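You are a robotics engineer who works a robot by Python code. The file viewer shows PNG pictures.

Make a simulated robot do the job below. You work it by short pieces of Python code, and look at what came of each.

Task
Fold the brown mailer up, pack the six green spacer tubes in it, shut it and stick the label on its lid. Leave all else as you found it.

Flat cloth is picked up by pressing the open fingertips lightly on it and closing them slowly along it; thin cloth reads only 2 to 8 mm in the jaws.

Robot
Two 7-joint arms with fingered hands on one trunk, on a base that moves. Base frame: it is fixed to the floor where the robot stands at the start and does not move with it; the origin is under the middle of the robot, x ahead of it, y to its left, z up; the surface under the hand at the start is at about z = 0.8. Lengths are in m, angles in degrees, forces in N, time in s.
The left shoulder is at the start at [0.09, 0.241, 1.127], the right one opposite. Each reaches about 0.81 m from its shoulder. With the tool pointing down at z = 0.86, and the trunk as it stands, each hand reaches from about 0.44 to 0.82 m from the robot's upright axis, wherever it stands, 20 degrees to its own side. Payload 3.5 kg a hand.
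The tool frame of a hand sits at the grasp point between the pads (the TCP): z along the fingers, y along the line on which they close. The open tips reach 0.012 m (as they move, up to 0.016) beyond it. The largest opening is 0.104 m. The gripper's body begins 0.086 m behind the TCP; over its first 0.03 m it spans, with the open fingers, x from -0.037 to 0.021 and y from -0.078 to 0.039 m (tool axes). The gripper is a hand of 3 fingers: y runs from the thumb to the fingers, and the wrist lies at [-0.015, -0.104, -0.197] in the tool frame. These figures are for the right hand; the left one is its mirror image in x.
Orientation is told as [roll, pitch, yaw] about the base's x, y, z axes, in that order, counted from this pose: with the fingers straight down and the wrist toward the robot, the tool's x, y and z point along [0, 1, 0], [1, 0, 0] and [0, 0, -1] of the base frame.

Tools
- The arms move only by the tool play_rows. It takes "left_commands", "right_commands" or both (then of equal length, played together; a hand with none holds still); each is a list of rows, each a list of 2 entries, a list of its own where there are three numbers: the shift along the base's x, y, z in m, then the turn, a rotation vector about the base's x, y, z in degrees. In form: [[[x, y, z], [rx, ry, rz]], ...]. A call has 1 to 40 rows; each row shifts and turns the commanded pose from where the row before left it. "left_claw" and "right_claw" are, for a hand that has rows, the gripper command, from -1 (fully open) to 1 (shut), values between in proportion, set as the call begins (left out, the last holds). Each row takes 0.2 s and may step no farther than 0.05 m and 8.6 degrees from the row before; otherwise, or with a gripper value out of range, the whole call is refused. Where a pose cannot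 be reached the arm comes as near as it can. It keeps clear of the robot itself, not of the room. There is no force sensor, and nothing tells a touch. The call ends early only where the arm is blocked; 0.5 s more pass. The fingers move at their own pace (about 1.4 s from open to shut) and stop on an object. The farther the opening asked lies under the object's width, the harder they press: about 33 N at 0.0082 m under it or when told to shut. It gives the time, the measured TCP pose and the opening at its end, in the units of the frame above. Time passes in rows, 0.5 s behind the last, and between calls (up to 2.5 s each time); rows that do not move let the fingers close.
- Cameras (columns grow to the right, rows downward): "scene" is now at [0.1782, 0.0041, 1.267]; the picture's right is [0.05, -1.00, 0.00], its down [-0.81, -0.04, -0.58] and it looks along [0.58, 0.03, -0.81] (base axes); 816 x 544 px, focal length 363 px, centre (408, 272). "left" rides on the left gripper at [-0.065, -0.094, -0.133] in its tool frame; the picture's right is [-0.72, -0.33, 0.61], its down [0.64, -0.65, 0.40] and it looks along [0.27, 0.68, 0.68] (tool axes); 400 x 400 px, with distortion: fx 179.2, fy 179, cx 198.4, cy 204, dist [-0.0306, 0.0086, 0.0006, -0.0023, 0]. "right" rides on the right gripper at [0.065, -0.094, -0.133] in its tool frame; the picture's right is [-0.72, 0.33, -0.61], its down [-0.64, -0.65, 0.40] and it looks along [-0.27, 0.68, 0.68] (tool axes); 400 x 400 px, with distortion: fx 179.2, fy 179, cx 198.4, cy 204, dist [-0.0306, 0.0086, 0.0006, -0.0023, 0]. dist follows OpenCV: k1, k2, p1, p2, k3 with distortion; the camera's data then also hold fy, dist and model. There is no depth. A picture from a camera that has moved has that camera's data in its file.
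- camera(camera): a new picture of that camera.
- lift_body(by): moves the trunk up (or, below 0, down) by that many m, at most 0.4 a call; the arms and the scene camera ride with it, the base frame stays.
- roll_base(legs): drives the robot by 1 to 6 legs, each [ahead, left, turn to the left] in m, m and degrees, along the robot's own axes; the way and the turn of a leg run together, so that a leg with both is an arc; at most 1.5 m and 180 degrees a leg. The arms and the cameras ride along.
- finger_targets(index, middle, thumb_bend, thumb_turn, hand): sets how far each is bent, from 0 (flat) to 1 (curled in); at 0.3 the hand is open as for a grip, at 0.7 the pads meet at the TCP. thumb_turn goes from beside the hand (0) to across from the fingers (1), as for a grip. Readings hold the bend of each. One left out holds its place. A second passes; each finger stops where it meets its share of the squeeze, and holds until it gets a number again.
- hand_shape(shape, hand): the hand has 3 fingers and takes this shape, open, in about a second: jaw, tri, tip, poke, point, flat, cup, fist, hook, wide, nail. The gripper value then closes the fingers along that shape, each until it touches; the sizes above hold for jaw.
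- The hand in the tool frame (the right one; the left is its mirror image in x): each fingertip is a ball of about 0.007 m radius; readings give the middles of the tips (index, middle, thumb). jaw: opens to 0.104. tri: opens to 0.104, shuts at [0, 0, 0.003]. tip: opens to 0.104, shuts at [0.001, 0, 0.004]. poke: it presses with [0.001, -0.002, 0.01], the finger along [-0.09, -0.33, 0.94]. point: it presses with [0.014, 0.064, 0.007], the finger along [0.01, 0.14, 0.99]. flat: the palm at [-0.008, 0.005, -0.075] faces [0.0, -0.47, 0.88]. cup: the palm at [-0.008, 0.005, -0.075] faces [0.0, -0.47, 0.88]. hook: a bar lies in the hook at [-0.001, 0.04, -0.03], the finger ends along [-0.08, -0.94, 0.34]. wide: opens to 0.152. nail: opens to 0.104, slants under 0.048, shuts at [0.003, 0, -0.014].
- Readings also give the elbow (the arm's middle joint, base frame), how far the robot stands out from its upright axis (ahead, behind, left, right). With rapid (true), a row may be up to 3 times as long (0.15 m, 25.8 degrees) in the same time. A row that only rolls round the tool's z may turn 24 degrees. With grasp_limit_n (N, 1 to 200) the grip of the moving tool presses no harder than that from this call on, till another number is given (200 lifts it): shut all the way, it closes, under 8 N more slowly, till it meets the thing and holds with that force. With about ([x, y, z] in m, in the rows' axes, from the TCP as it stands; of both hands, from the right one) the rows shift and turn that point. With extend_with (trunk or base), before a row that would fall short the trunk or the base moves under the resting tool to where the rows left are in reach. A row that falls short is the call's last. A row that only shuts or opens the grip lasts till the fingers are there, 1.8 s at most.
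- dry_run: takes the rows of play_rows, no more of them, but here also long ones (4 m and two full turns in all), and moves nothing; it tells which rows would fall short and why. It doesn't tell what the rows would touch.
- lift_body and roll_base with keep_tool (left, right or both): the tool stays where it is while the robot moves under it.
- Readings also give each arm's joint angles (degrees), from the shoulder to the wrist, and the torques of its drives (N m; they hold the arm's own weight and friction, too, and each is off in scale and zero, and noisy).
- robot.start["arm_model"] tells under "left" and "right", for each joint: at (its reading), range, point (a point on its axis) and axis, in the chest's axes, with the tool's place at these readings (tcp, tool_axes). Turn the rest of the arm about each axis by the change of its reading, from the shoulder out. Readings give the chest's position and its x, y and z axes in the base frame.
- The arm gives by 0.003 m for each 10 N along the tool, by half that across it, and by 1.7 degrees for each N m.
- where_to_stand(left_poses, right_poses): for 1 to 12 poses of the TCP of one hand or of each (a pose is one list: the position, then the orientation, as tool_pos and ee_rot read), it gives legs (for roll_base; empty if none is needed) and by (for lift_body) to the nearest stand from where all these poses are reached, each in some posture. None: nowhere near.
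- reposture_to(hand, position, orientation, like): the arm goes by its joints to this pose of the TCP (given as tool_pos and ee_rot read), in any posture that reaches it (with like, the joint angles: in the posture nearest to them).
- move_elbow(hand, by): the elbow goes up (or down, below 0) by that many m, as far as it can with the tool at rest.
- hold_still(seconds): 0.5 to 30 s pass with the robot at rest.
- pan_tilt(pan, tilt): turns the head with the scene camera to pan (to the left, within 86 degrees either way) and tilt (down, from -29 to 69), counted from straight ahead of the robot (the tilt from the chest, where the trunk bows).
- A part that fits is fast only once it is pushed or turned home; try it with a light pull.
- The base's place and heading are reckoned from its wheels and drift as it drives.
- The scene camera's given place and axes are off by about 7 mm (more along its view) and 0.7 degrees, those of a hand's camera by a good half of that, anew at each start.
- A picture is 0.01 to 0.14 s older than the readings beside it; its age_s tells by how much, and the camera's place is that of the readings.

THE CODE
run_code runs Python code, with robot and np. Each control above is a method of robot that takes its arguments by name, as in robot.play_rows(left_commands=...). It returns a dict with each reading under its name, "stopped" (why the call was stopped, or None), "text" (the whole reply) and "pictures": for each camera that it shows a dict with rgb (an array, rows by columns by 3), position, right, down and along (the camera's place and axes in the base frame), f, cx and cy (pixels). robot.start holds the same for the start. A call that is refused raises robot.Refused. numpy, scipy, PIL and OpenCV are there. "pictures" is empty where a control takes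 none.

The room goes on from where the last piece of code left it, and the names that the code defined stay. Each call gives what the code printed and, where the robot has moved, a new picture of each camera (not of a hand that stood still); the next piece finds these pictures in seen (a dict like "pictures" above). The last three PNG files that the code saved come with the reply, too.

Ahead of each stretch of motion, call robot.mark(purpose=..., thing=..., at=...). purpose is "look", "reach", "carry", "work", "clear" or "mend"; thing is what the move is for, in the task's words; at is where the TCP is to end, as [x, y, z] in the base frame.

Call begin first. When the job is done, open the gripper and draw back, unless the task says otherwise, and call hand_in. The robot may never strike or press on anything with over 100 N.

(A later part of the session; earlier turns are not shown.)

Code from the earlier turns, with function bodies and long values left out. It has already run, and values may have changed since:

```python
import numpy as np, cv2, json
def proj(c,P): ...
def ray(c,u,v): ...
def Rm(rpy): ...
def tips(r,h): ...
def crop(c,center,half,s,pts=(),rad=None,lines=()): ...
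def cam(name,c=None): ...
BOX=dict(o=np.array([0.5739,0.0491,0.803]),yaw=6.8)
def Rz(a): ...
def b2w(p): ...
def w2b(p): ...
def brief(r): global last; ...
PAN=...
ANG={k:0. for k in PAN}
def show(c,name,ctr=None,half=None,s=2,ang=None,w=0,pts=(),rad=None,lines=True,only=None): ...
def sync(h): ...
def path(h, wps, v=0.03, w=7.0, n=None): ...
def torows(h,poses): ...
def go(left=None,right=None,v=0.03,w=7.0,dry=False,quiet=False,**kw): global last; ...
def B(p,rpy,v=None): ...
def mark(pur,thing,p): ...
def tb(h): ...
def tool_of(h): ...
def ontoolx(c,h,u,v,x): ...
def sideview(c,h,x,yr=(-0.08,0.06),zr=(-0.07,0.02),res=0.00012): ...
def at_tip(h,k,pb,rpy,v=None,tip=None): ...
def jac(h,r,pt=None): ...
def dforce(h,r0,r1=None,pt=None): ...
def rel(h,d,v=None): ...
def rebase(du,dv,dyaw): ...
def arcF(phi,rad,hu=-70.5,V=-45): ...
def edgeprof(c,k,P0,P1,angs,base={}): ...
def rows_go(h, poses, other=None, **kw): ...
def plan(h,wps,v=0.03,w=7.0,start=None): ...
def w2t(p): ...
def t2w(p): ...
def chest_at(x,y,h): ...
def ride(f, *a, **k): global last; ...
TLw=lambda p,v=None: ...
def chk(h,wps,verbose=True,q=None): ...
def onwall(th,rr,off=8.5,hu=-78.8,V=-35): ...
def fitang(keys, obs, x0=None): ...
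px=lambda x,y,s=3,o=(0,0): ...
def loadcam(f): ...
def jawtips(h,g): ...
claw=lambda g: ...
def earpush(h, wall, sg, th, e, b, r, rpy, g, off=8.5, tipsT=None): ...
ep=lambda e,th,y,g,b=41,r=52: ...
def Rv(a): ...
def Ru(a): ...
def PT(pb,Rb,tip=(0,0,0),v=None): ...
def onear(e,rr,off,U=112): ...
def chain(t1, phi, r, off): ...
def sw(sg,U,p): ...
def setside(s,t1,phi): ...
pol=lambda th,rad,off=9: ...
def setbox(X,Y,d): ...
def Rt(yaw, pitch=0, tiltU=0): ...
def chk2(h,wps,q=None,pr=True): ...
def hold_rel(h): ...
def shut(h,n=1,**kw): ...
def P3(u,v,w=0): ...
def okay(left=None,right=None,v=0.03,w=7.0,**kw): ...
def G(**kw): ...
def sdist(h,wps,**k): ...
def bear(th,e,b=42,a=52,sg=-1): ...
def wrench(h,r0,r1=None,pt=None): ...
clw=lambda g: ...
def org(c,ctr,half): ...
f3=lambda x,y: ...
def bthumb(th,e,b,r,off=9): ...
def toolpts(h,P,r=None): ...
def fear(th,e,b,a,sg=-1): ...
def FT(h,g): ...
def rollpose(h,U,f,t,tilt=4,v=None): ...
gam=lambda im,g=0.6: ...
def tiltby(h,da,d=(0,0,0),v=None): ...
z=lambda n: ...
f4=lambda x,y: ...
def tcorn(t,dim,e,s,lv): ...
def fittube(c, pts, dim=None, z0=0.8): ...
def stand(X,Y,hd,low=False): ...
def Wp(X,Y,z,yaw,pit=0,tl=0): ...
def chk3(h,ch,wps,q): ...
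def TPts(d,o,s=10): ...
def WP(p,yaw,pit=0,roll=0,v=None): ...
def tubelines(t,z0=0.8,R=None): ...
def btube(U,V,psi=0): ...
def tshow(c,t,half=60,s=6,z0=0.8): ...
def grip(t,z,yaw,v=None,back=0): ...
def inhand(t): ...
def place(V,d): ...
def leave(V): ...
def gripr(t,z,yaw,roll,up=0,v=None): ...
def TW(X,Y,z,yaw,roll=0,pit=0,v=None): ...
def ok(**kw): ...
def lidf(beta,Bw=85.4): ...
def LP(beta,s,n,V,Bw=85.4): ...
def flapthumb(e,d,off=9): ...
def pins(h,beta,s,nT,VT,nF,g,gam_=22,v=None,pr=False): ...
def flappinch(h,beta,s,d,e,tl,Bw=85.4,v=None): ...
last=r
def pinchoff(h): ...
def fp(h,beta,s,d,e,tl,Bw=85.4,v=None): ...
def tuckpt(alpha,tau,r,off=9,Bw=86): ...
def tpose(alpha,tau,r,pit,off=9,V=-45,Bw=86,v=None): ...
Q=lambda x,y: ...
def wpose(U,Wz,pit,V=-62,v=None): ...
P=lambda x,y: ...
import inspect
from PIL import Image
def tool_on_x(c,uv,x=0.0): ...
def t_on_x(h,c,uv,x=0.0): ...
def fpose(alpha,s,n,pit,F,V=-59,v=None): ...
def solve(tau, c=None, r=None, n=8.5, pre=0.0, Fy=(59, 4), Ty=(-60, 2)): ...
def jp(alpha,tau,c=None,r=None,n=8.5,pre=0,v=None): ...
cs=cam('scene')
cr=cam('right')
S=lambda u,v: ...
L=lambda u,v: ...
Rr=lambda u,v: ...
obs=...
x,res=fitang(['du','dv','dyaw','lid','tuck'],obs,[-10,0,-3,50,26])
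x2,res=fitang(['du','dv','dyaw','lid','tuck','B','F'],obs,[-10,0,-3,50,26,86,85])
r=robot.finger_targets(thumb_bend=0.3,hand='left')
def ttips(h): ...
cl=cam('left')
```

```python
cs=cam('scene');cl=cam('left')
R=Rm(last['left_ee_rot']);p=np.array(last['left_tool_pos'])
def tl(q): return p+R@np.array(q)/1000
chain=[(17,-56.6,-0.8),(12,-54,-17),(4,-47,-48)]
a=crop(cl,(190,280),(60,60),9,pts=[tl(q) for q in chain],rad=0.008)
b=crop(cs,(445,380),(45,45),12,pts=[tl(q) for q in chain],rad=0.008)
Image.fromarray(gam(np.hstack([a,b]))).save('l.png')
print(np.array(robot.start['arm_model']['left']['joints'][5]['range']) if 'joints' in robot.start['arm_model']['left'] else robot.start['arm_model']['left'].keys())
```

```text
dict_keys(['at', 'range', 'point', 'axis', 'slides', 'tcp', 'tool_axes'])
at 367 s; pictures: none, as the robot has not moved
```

View l.png

```text
The path l.png is not an absolute path, it should start with `/`. Maybe you meant /l.png?
```

```python
Image.fromarray(gam(np.hstack([a,b]))).save('thumb.png')
print(robot.start['arm_model']['left']['range'])
```

```text
[[-66.0, 170.0], [-23.0, 147.0], [-147.0, 147.0], [2.0, 144.0], [-164.0, 164.0], [-115.0, 115.0], [-172.0, 172.0]]
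at 367 s; pictures: none, as the robot has not moved
```

```python
Image.fromarray(gam(a)).save('l.png');Image.fromarray(gam(b)).save('s.png')
```

```text
at 367 s; pictures: l.png, s.png
```

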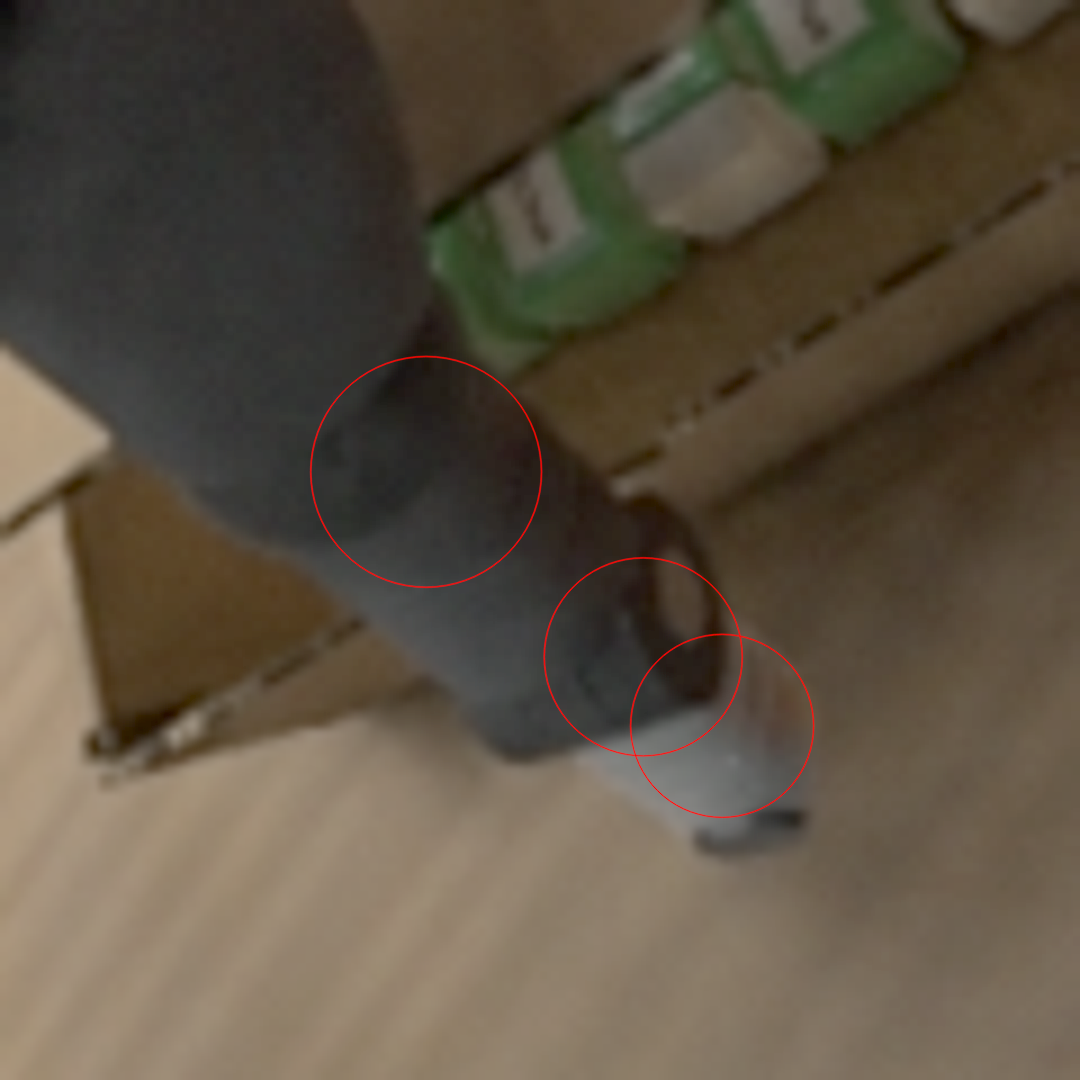

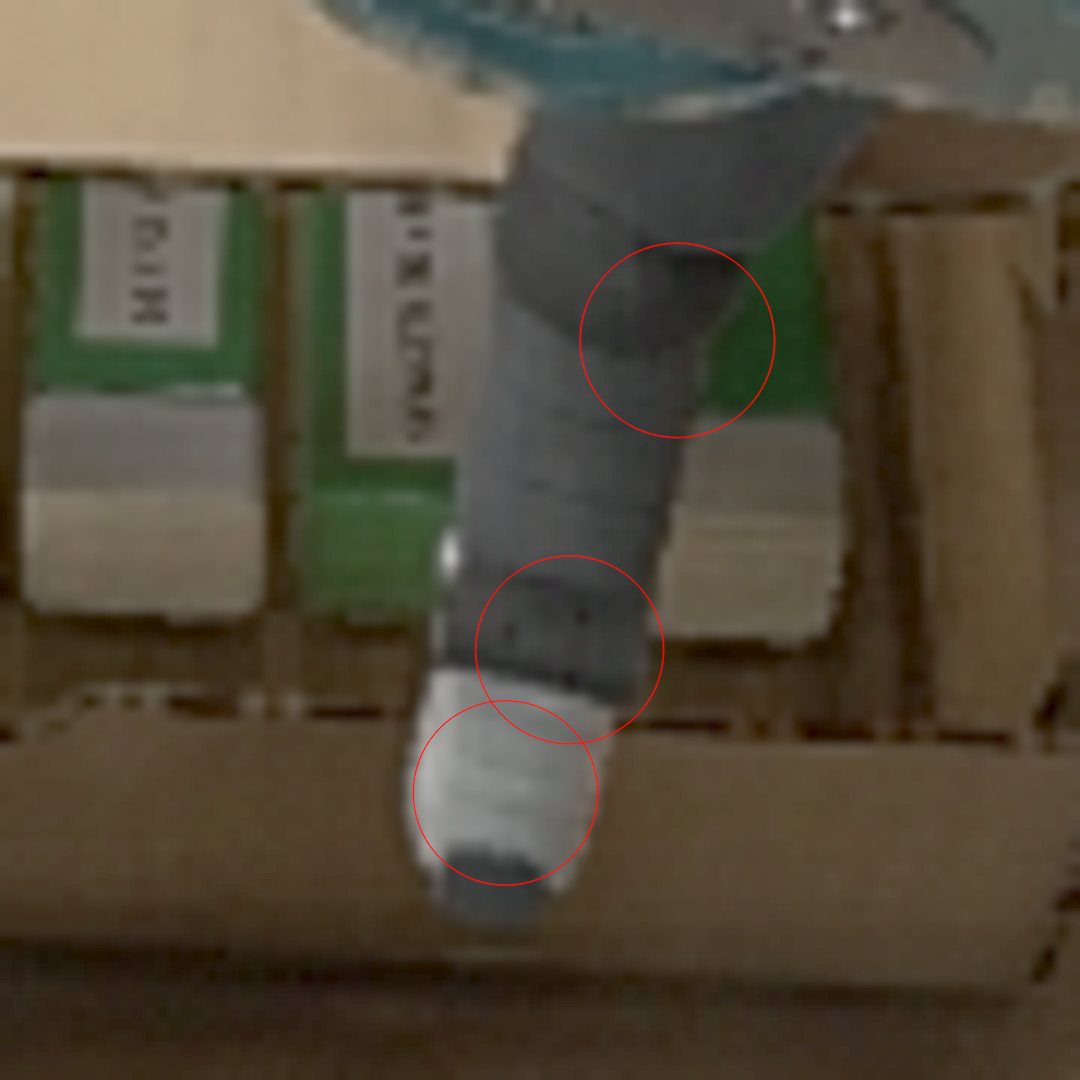

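```python
FW=np.array([0.003,0.083,-0.0138])
def solve(tau,c=None,r=None,n=8.5,pre=0.0,Fy=(83,-13.8),Ty=(-56.6,-0.8)):
    t=np.radians(tau);e=np.array([np.cos(t),-np.sin(t)]);no=np.array([np.sin(t),np.cos(t)])
    if r is None:
        P=68*e+0.75*no; q=np.array([Ty[0]+np.interp(c,[0,18,51],[7.5,8.6,16])+pre,Ty[1]-c])
    else:
        P=r*e+(8.5-pre)*no; q=np.array(Ty,float)
    dq=q-np.array(Fy);L=np.linalg.norm(dq);dy=n-P[1];dx=np.sqrt(L*L-dy*dy)
    ang=np.degrees(np.arctan2(dy,dx))+np.degrees(np.arctan2(-dq[1],-dq[0]))
    return dx-P[0],ang
def jp(alpha,tau,c=None,r=None,n=8.5,pre=0,v=None,V=-56,**k):
    d,ang=solve(tau,c,r,n,pre,**k);return fpose(alpha,154-d,n,alpha-ang,FW,V=V,v=v)
for a in [(25.3,7,None,8.5,4),(25.3,7),(35,14),(45,22),(60,22),(72,12),(82,2),(86,None,62)]: print(a,np.round(solve(*a),1))
B=[fpose(39,100,8,15,FW,V=-56),jp(35,25.3,7,pre=4)]
Rb=[PT((88.5,-134,43),Rt(75,-25))]
print(ok(left=B,right=Rb,v=0.014),chk2('left',B))
```

```text
(25.3, 7, None, 8.5, 4) [60.6 14.1]
(25.3, 7) [64.7 13.6]
(35, 14) [66.5 21.4]
(45, 22) [69.1 29.4]
(60, 22) [77.2 34.9]
(72, 12) [87.5 33.3]
(82, 2) [98.4 30.1]
(86, None, 62) [108.8  24.5]
    l [-73. -59. 149.] [105.   8. -96. 108.  73. -87.  99.] 0.0 elb [0.2  0.56 0.4 ]
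    l [-70. -59. 149.] [104.   8. -94. 102.  78. -86.  93.] 0.0 elb [0.2  0.56 0.39]
(True, '') [np.float64(0.0), np.float64(0.0)]
at 367 s; pictures: scene
```

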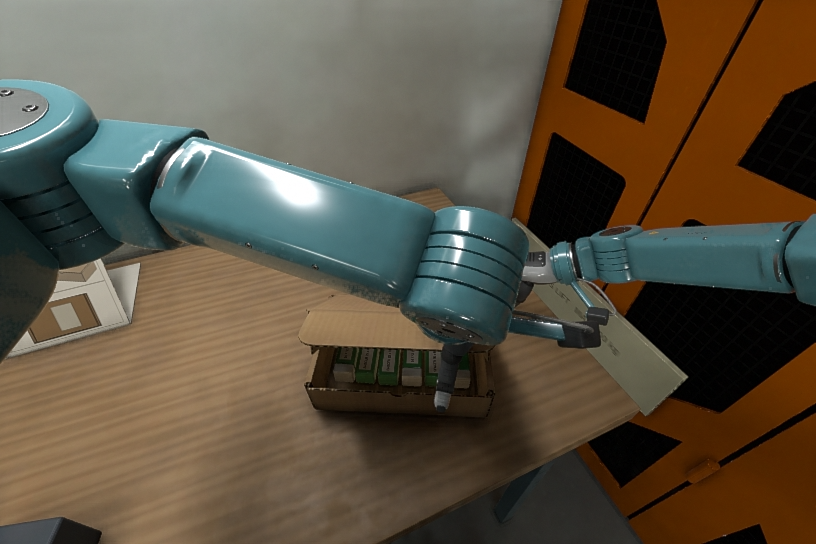

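```python
mark('reach','tuck flap of the mailer',B[-1][0])
rB0=last
G(left=B,right=Rb,v=0.010,w=3.5)
print(tb('left'),tb('right'),dforce('left',rB0),ttips('left'))
cs=cam('scene'); cl=cam('left'); cr=cam('right')
ANG['lid']=180-86-35
show(cs,'s.png',(0,0,0.09),(130,100),5,only=['lid','tuck','F'])
show(cl,'l.png',(180,250),(140,140),4,only=['lid','tuck','F'])
show(cr,'r.png',None,None,3,only=['lid','tuck','F','dR']);
```

```text
t 368.6 stopped None
  left pos [0.5062, -0.0069, 0.9533] box [-73.1 -60.1 150.3] rot [-0.3, 20.4, -6.7] w 0.1267 fingers [0.14, 0.16, 0.33, 1.0] q [104.2, 8.1, -94.0, 103.5, 77.6, -86.3, 93.8] elb [0.4958, 0.2923, 1.1923]
  right pos [0.6589, -0.1001, 0.8452] box [  89.5 -134.8   42.2] rot [-0.1, -25.1, 67.9] w 0.0577 jaw [0.47, 0.48, 0.48, 1.0] q [97.8, 37.2, -127.9, 75.7, 16.7, 32.0, 62.9] elb [0.3993, -0.3612, 1.1425]
  err left [-2.8 -1.1  1.8] [-0.3 -0.5  0.1]
  err right [ 1.  -0.8 -0.8] [ 0.1 -0.1 -0.4]
[[   8.7  -65.6  134.1]
 [   9.4  -47.9  132.9]
 [-125.9  -43.1  170.7]] [[  93.6 -100.1   53.9]
 [ 110.1 -105.2   53.5]
 [  81.  -166.6   23.7]] [-0.4  0.5 -0.4] [[ -5.6  82.3 -13.3]
 [ 12.1  83.3 -12.5]
 [ 17.  -56.6  -0.8]]
at 369 s; pictures: scene, right, left, s.png, l.png, r.png
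```

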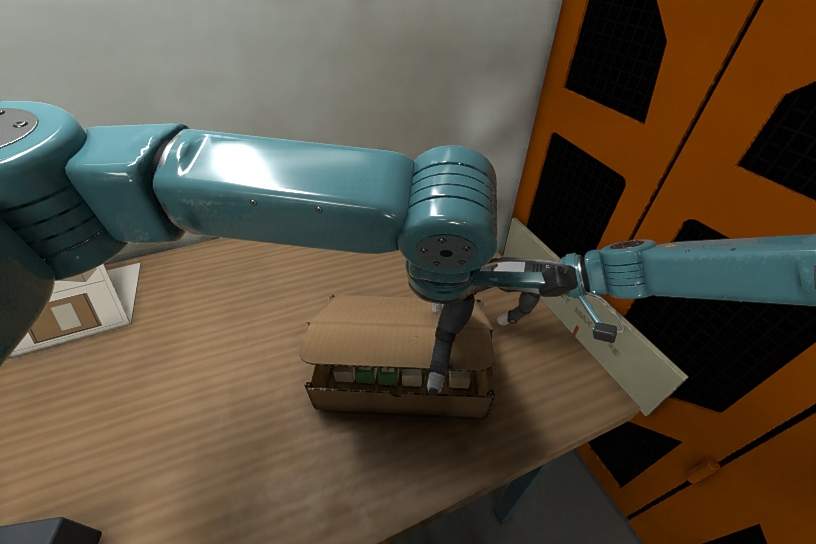

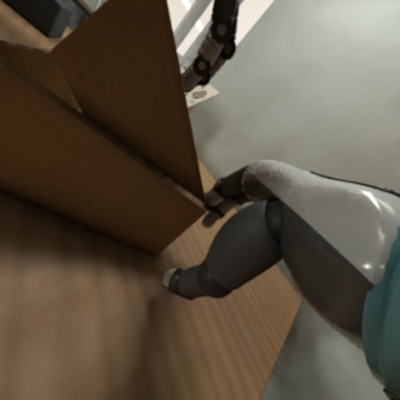

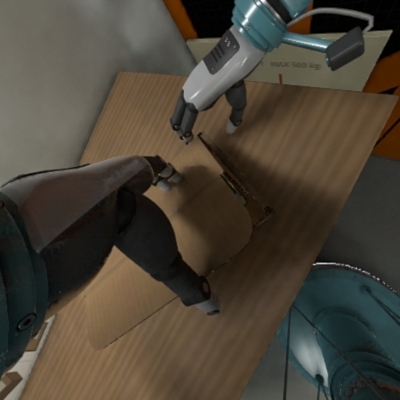

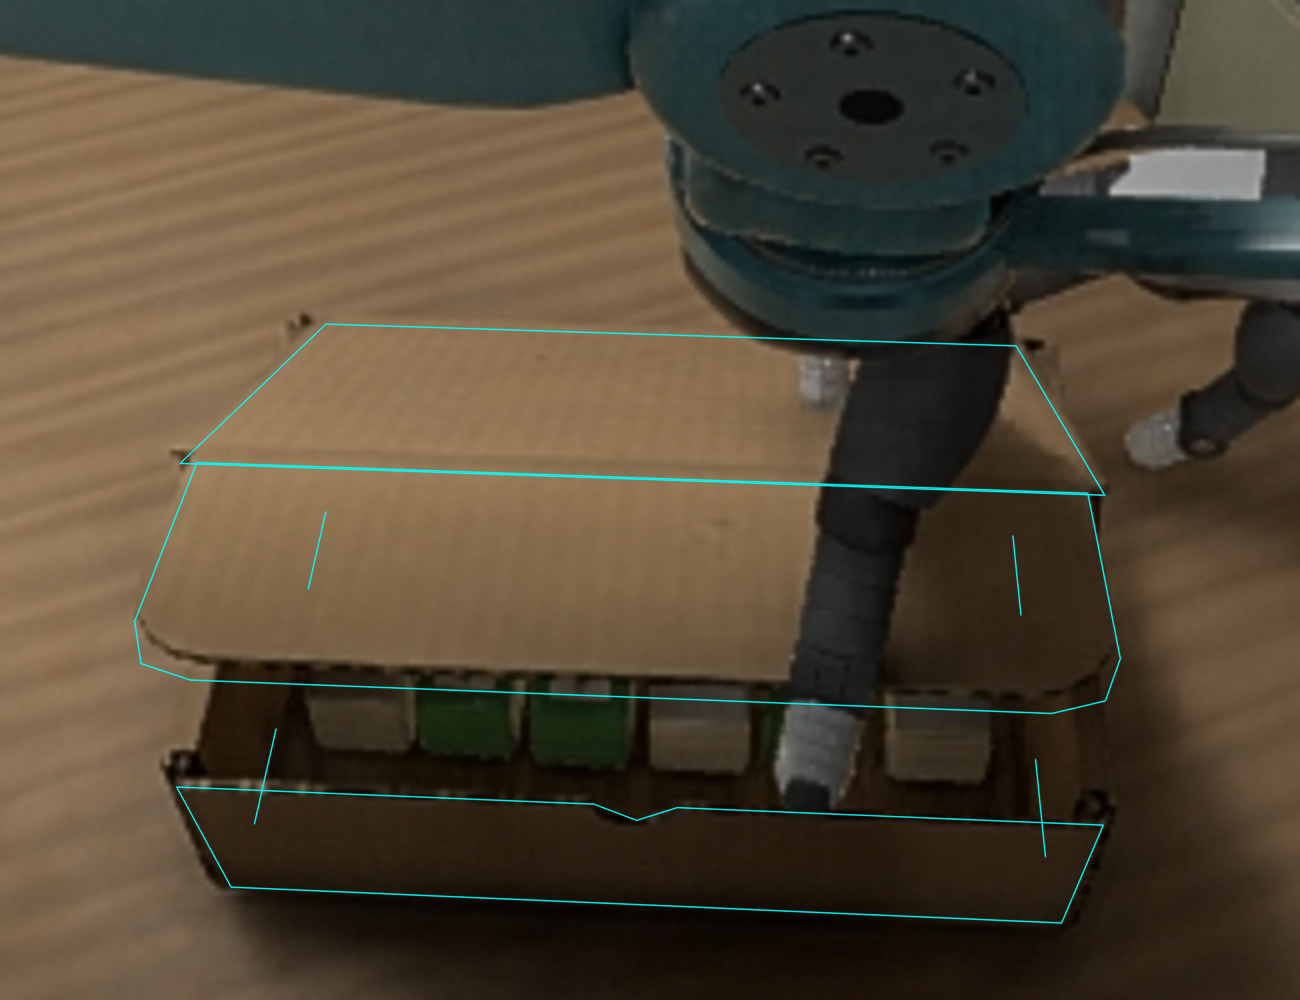

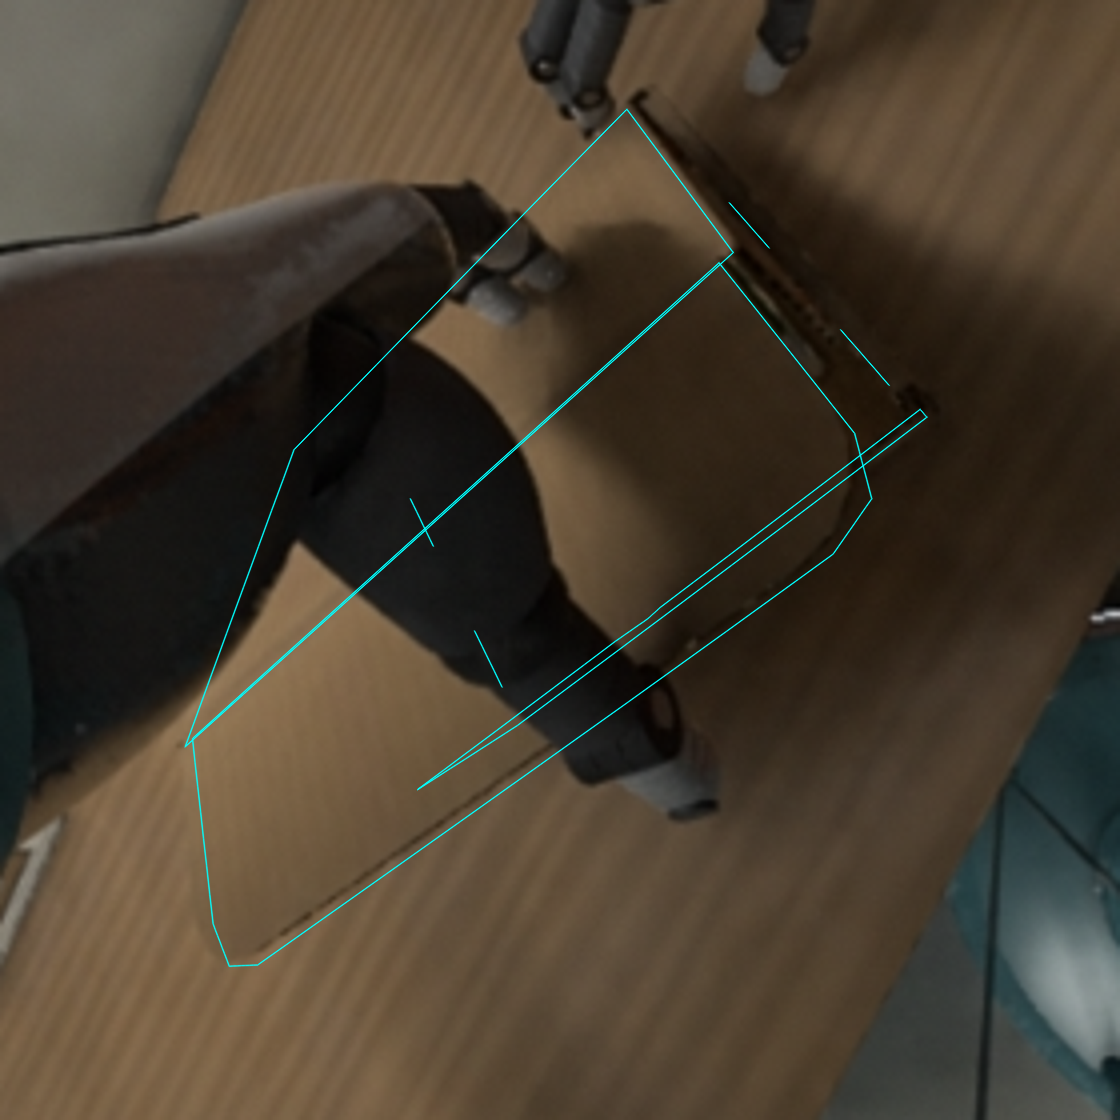

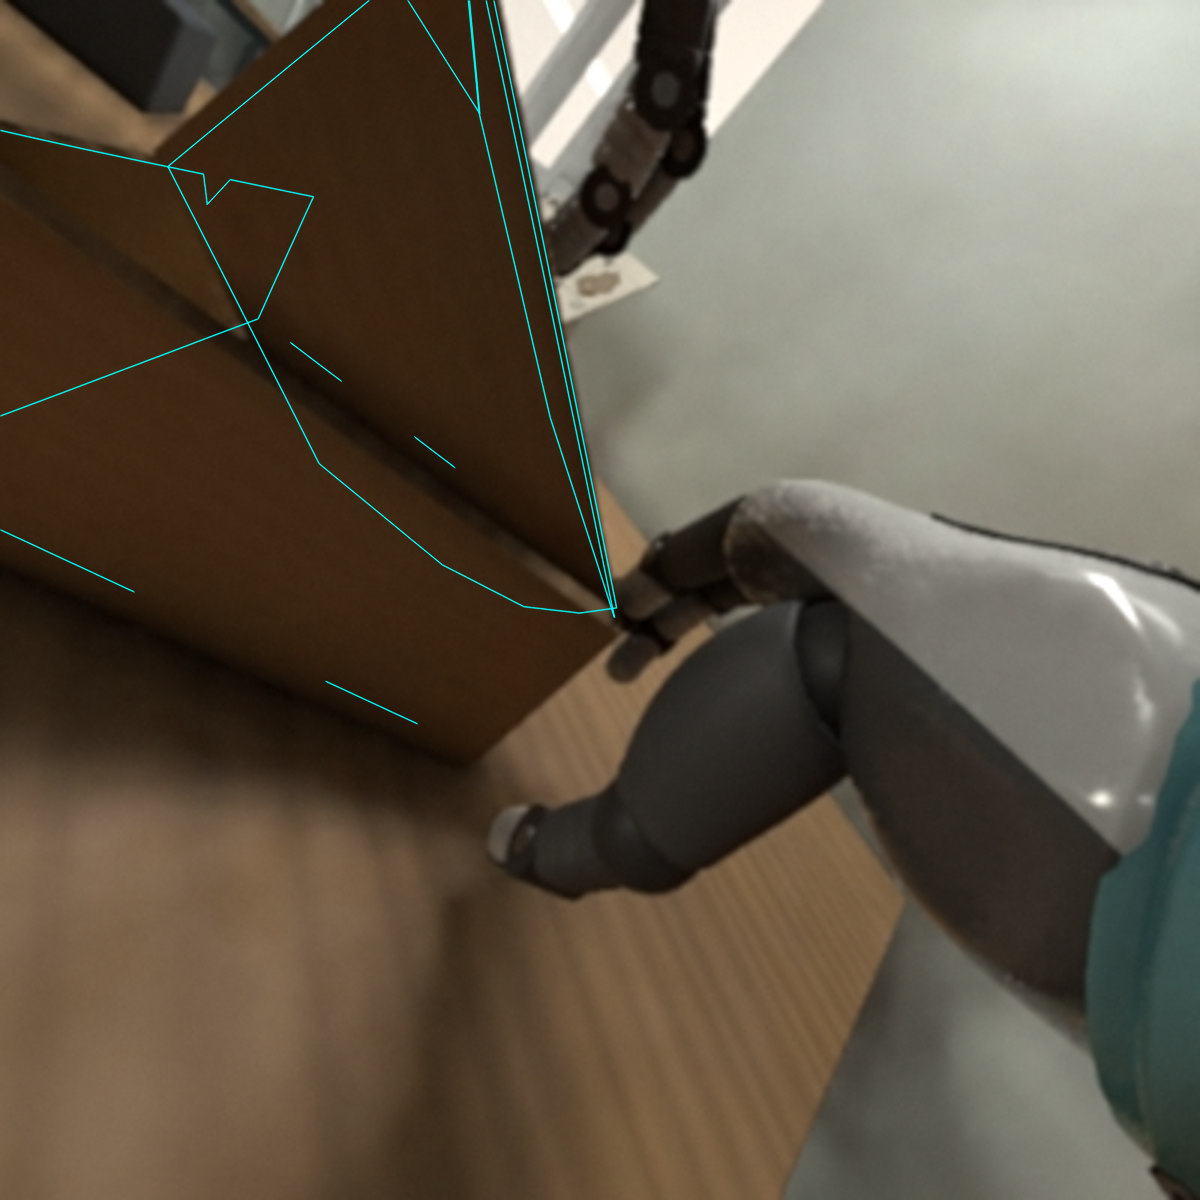

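```python
def cpx(c,ctr,half,s):
    q=proj(c,b2w(ctr))[0] if len(ctr)==3 else ctr;u0,v0=int(q[0]-half[0]),int(q[1]-half[1])
    return lambda u,v:np.array([u0+(u+.5)/s-.5,v0+(v+.5)/s-.5])
def edge(o1,o2,V):
    A=[];b=[]
    for c,pa,pb in (o1,o2):
        n=np.cross(ray(c,*pa),ray(c,*pb));n/=np.linalg.norm(n);A.append(n);b.append(n@c['position'])
    ey=Rz(BOX['yaw'])[:,1];A.append(ey);b.append(ey@b2w([0,V/1000,0]))
    return np.linalg.solve(np.array(A),np.array(b))
def intool(h,P): return ((P-np.array(last[h+'_tool_pos']))@Rm(last[h+'_ee_rot'])*1000).round(1)
S=cpx(cs,(0,0,0.09),(130,100),5);L=cpx(cl,(180,250),(140,140),4)
for V in (-43,40):
    T=edge((cs,S(250,663),S(1000,695)),(cl,L(258,948),L(700,645)),V);print(w2b(T)*1000,intool('left',T))
O=edge((cs,S(200,456),S(800,474)),(cl,L(185,743),L(728,248)),-43);print(w2b(O)*1000,intool('left',O))
print(tuckpt(36.3,25.3,68,0),tuckpt(36.3,25.3,0,0))
```

```text
[-109.20844945  -43.          175.25773582] [ 17.  -42.6 -10.9]
[-107.73172443   40.          173.43277543] [100.  -40.6 -10.1]
[-45.44065423 -43.         165.46921068] [ 17.   20.6 -23.9]
[-106.978357      0.          175.36746048] [-40.22770853   0.         162.3924488 ]
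at 369 s; pictures: none, as the robot has not moved
```

```python
rebase(-1.0,0,0)
C=[jp(35,25.3,8,pre=0.5,v=0.004),jp(35,32,12,pre=-1),jp(35,40,14,pre=-1),jp(35,50,14,pre=-1),jp(35,60,14,pre=-1),jp(35,70,13,pre=-1),jp(35,78,11,pre=-1)]
print(chk2('left',C))
mark('work','tuck flap of the mailer',C[-1][0])
rC0=last
G(left=C,v=0.006,w=2.5)
print(tb('left'),tb('right'),dforce('left',rC0),ttips('left'))
cs=cam('scene'); cl=cam('left'); cr=cam('right')
ANG['lid']=180-86-36;ANG['tuck']=78
show(cs,'s.png',(0,0,0.09),(130,100),5,only=['lid','tuck','F'])
show(cl,'l.png',(180,250),(140,140),4,only=['lid','tuck','F'])
show(cr,'r.png',None,None,3,only=['lid','tuck','F','dR']);
```

```text
l [-67. -59. 146.] [104.   8. -94. 102.  78. -86.  93.] 0.0 elb [0.2  0.56 0.39]
    l [-66. -59. 138.] [104.   8. -96. 106.  72. -86.  97.] 0.0 elb [0.2  0.56 0.39]
    l [-65. -59. 130.] [104.   7. -98. 109.  67. -86. 101.] 0.0 elb [0.2  0.56 0.39]
    l [-61. -59. 122.] [ 103.    7. -101.  111.   62.  -86.  105.] 0.0 elb [0.2  0.56 0.39]
    l [-56. -59. 113.] [ 103.    6. -103.  112.   57.  -86.  107.] 0.0 elb [0.2  0.55 0.38]
    l [-50. -59. 106.] [ 102.    6. -104.  111.   54.  -86.  109.] 0.0 elb [0.2  0.55 0.38]
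    l [-43. -59. 101.] [ 102.    6. -105.  110.   53.  -85.  108.] 0.0 elb [0.2  0.55 0.38]
[np.float64(0.0), np.float64(0.0), np.float64(0.0), np.float64(0.0), np.float64(0.0), np.float64(0.0), np.float64(0.0)]
t 371.4 stopped None
  left pos [0.5307, -0.0089, 0.9056] box [-47.5 -59.2 102.6] rot [0.0, 1.5, -6.5] w 0.1353 fingers [0.14, 0.16, 0.03, 1.0] q [102.7, 5.7, -105.3, 111.4, 53.3, -85.1, 109.5] elb [0.4949, 0.281, 1.1785]
  right pos [0.6596, -0.1, 0.846] box [  91.2 -134.6   43. ] rot [0.0, -25.1, 67.7] w 0.0584 jaw [0.47, 0.48, 0.48, 1.0] q [98.1, 37.3, -128.0, 75.9, 16.7, 31.9, 63.2] elb [0.3993, -0.3612, 1.1425]
  err left [-4.1 -0.2  1.9] [0.  0.1 0.2]
[[  35.8  -64.5  114.3]
 [  37.   -47.5  113.1]
 [-110.9  -33.9  110.8]] [[  95.4 -100.1   54.4]
 [ 111.9 -105.1   54.3]
 [  82.6 -166.4   24.5]] [ 6.7 -0.9 -1.6] [[ -5.6  82.9 -13.9]
 [ 11.4  84.2 -12.7]
 [ 25.5 -63.5  -6.5]]
at 371 s; pictures: scene, left, s.png, l.png, r.png
```

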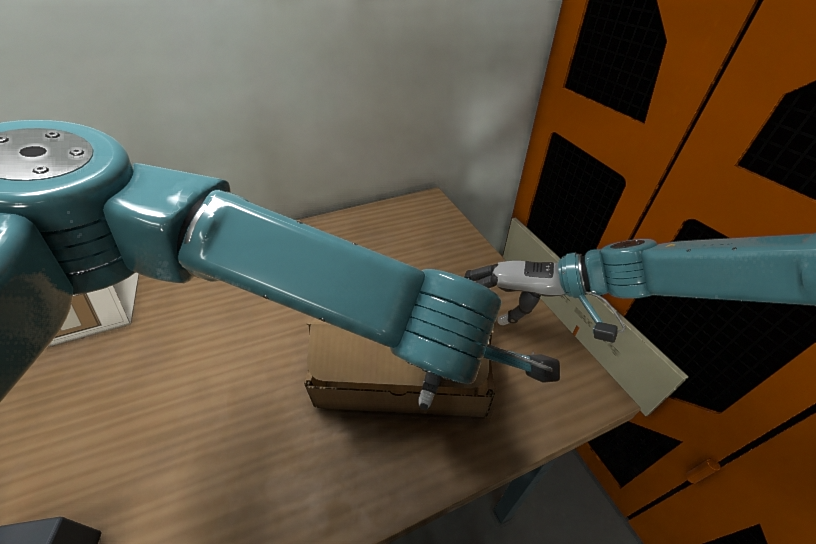

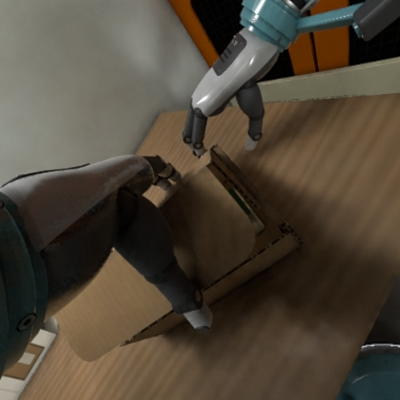

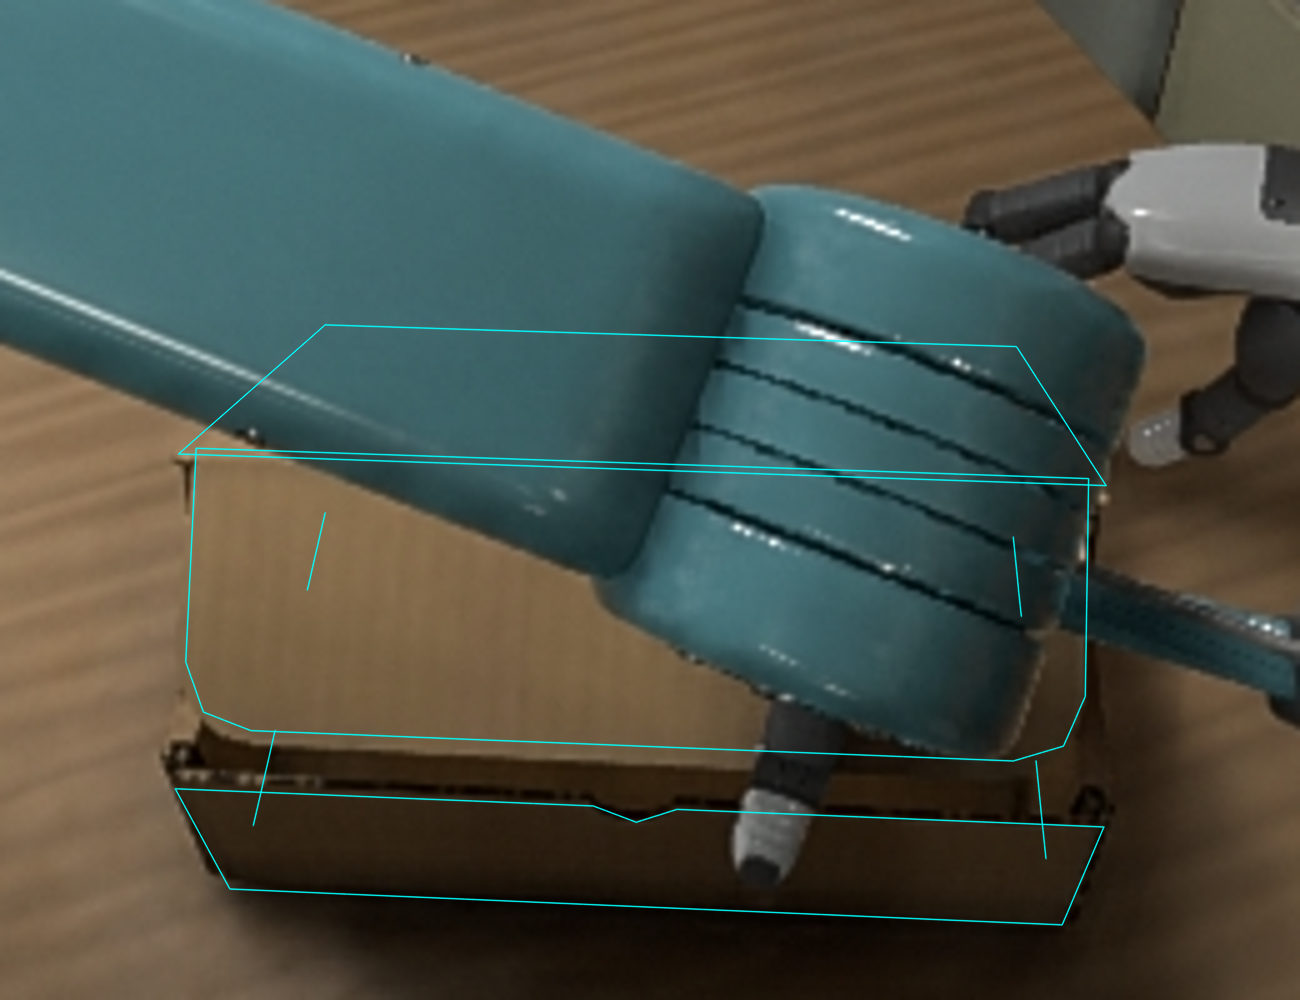

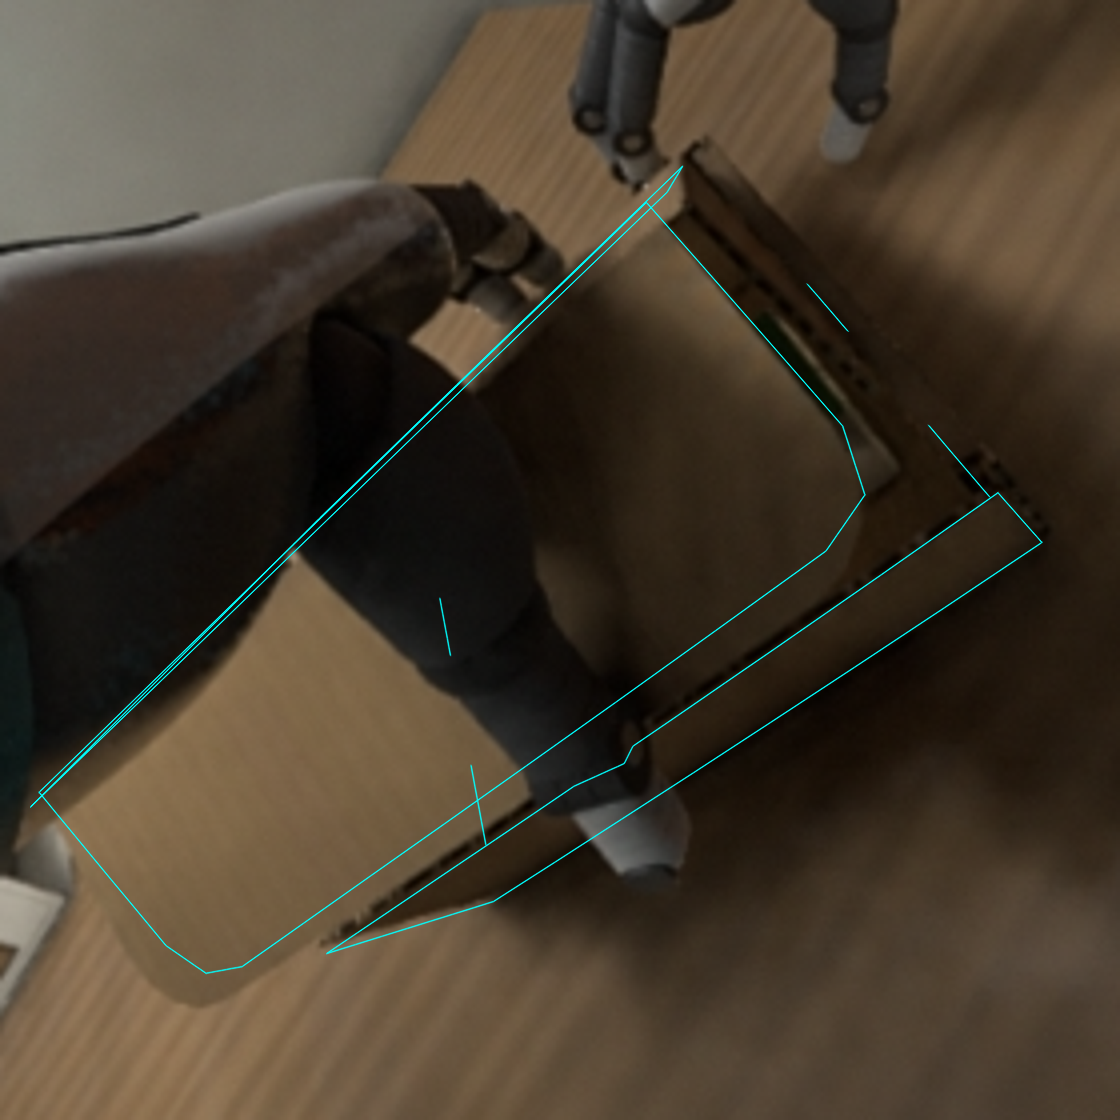

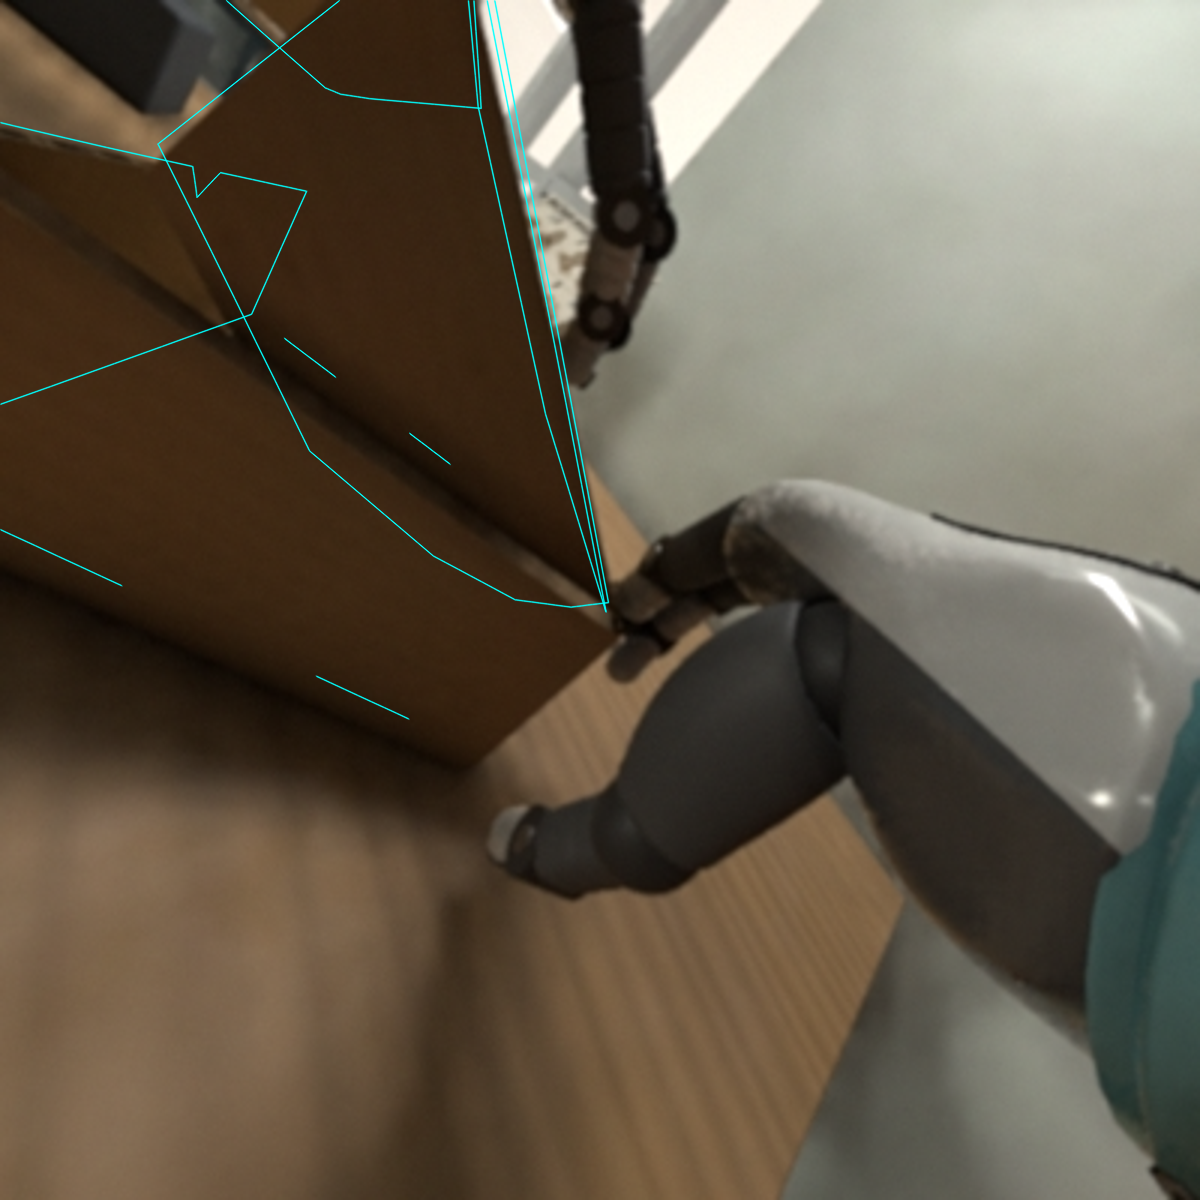

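```python
S=cpx(cs,(0,0,0.09),(130,100),5);L=cpx(cl,(180,250),(140,140),4)
T=edge((cs,S(260,745),S(740,767)),(cl,L(240,992),L(800,600)),-38);print(w2b(T)*1000,intool('left',T))
obs=[(cs,'F',(-151.7,122.3,0),S(178,782)),(cs,'F',(-151.7,-122.3,0),S(1103,822)),(cs,'F',(-142,0,0),S(636,818)),
(cs,'lid',(305.7,114,0),S(178,461)),(cs,'tuck',(374,93,0),S(250,743)),
(cl,'F',(-151.7,122.3,0),L(322,943)),(cl,'lid',(305.7,-114,0),L(688,210)),(cl,'tuck',(374,93,0),L(238,995)),(cl,'tuck',(374,-93,0),L(832,580)),
(cr,'lid',(151.7,-114,0),Rr(607,607))]
x,res=fitang(['du','dyaw','lid','tuck'],obs,[0,0,59,66]);print(x,res.reshape(-1,2).tolist())
print(last['text'])
```

```text
[-95.74237046 -38.         116.08197191] [ 21.4 -48.5 -12.2]
{'du': np.float64(1.3), 'dyaw': np.float64(-0.4), 'lid': np.float64(59.7), 'tuck': np.float64(71.0)} [[-0.7, -0.2], [-0.4, 0.5], [-0.4, -0.2], [0.3, 0.7], [-1.4, 0.6], [0.7, 0.7], [-1.5, 0.1], [-0.6, -0.9], [1.5, -0.1], [0.1, 2.1]]
t: 371.4
left_tool_pos: [0.5307, -0.0089, 0.9056]
left_ee_rot: [0.0, 1.5, -6.5]
left_gripper_width: 0.1353
left_shape: fingers
left_bend: [0.14, 0.16, 0.03, 1.0]
left_fingertips: [[-0.0056, 0.0829, -0.0139], [0.0114, 0.0842, -0.0127], [0.0255, -0.0635, -0.0065]]
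left_joint angles: [102.7, 5.7, -105.3, 111.4, 53.3, -85.1, 109.5]
left_joint torques: [8.73, 1.16, 4.14, -1.41, -1.04, -0.36, 0.06]
left_elbow: [0.4949, 0.281, 1.1785]
right_tool_pos: [0.6596, -0.1, 0.846]
right_ee_rot: [0.0, -25.1, 67.7]
right_gripper_width: 0.0584
right_shape: jaw
right_bend: [0.47, 0.48, 0.48, 1.0]
right_fingertips: [[0.0052, 0.036, 0.0043], [-0.012, 0.0356, 0.0042], [-0.0003, -0.0376, 0.0028]]
right_joint angles: [98.1, 37.3, -128.0, 75.9, 16.7, 31.9, 63.2]
right_joint torques: [9.69, -0.17, 2.85, 0.22, 0.09, 1.21, 0.06]
right_elbow: [0.3993, -0.3612, 1.1425]
left joints allow a turn about the tool's z of: [70.0, -100.0]
trunk travel left (down, up): [-0.264, 0.49]
robot x, y, heading: [0.1023, 0.0639, -4.2]
stands out: [0.603, 0.24, 0.309, 0.481]
chest position: [0.1573, 0.0603, 1.1703]
chest axes: [[0.9849, -0.0724, -0.1571], [0.0733, 0.9973, -0.0001], [0.1567, -0.0114, 0.9876]]
head pan, tilt: [-0.1, 43.9]
at 371 s; pictures: none, as the robot has not moved
```

```python
rebase(1.3,0,-0.4)
rD0=last
r=robot.finger_targets(thumb_bend=0.52,hand='left');brief(r)
print(tb('left'),tb('right'),dforce('left',rC0),ttips('left'))
cs=cam('scene'); cl=cam('left'); cr=cam('right')
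ANG['lid']=59.7;ANG['tuck']=96
show(cs,'s.png',(0,0,0.09),(130,100),5,only=['lid','tuck','F'])
show(cl,'l.png',(180,250),(140,140),4,only=['lid','tuck','F'])
show(cr,'r.png',None,None,3,only=['lid','tuck','F','dR']);
```

```text
t 372.7 stopped None
  left pos [0.5316, -0.0097, 0.906] box [-47.4 -60.2 103. ] rot [0.0, 1.6, -6.3] w 0.1371 fingers [0.14, 0.15, 0.23, 1.0] q [102.6, 5.6, -105.3, 111.0, 53.5, -85.0, 109.3] elb [0.4986, 0.2775, 1.1811]
  right pos [0.6592, -0.1003, 0.8455] box [  90.4 -134.4   42.5] rot [0.0, -25.1, 67.9] w 0.0573 jaw [0.48, 0.48, 0.48, 1.0] q [98.0, 37.4, -128.0, 76.0, 16.6, 32.0, 63.0] elb [0.3993, -0.3612, 1.1425]
[[  35.9  -64.7  114.6]
 [  37.   -47.7  113.3]
 [-110.4  -24.7  115.1]] [[  94.1  -99.4   54.6]
 [ 110.8 -104.6   53.8]
 [  82.2 -166.2   24. ]] [ 4.8 -1.3  0.3] [[ -5.6  82.9 -13.9]
 [ 11.4  84.2 -12.7]
 [ 36.4 -62.8 -10.4]]
at 373 s; pictures: scene, s.png, l.png, r.png
```

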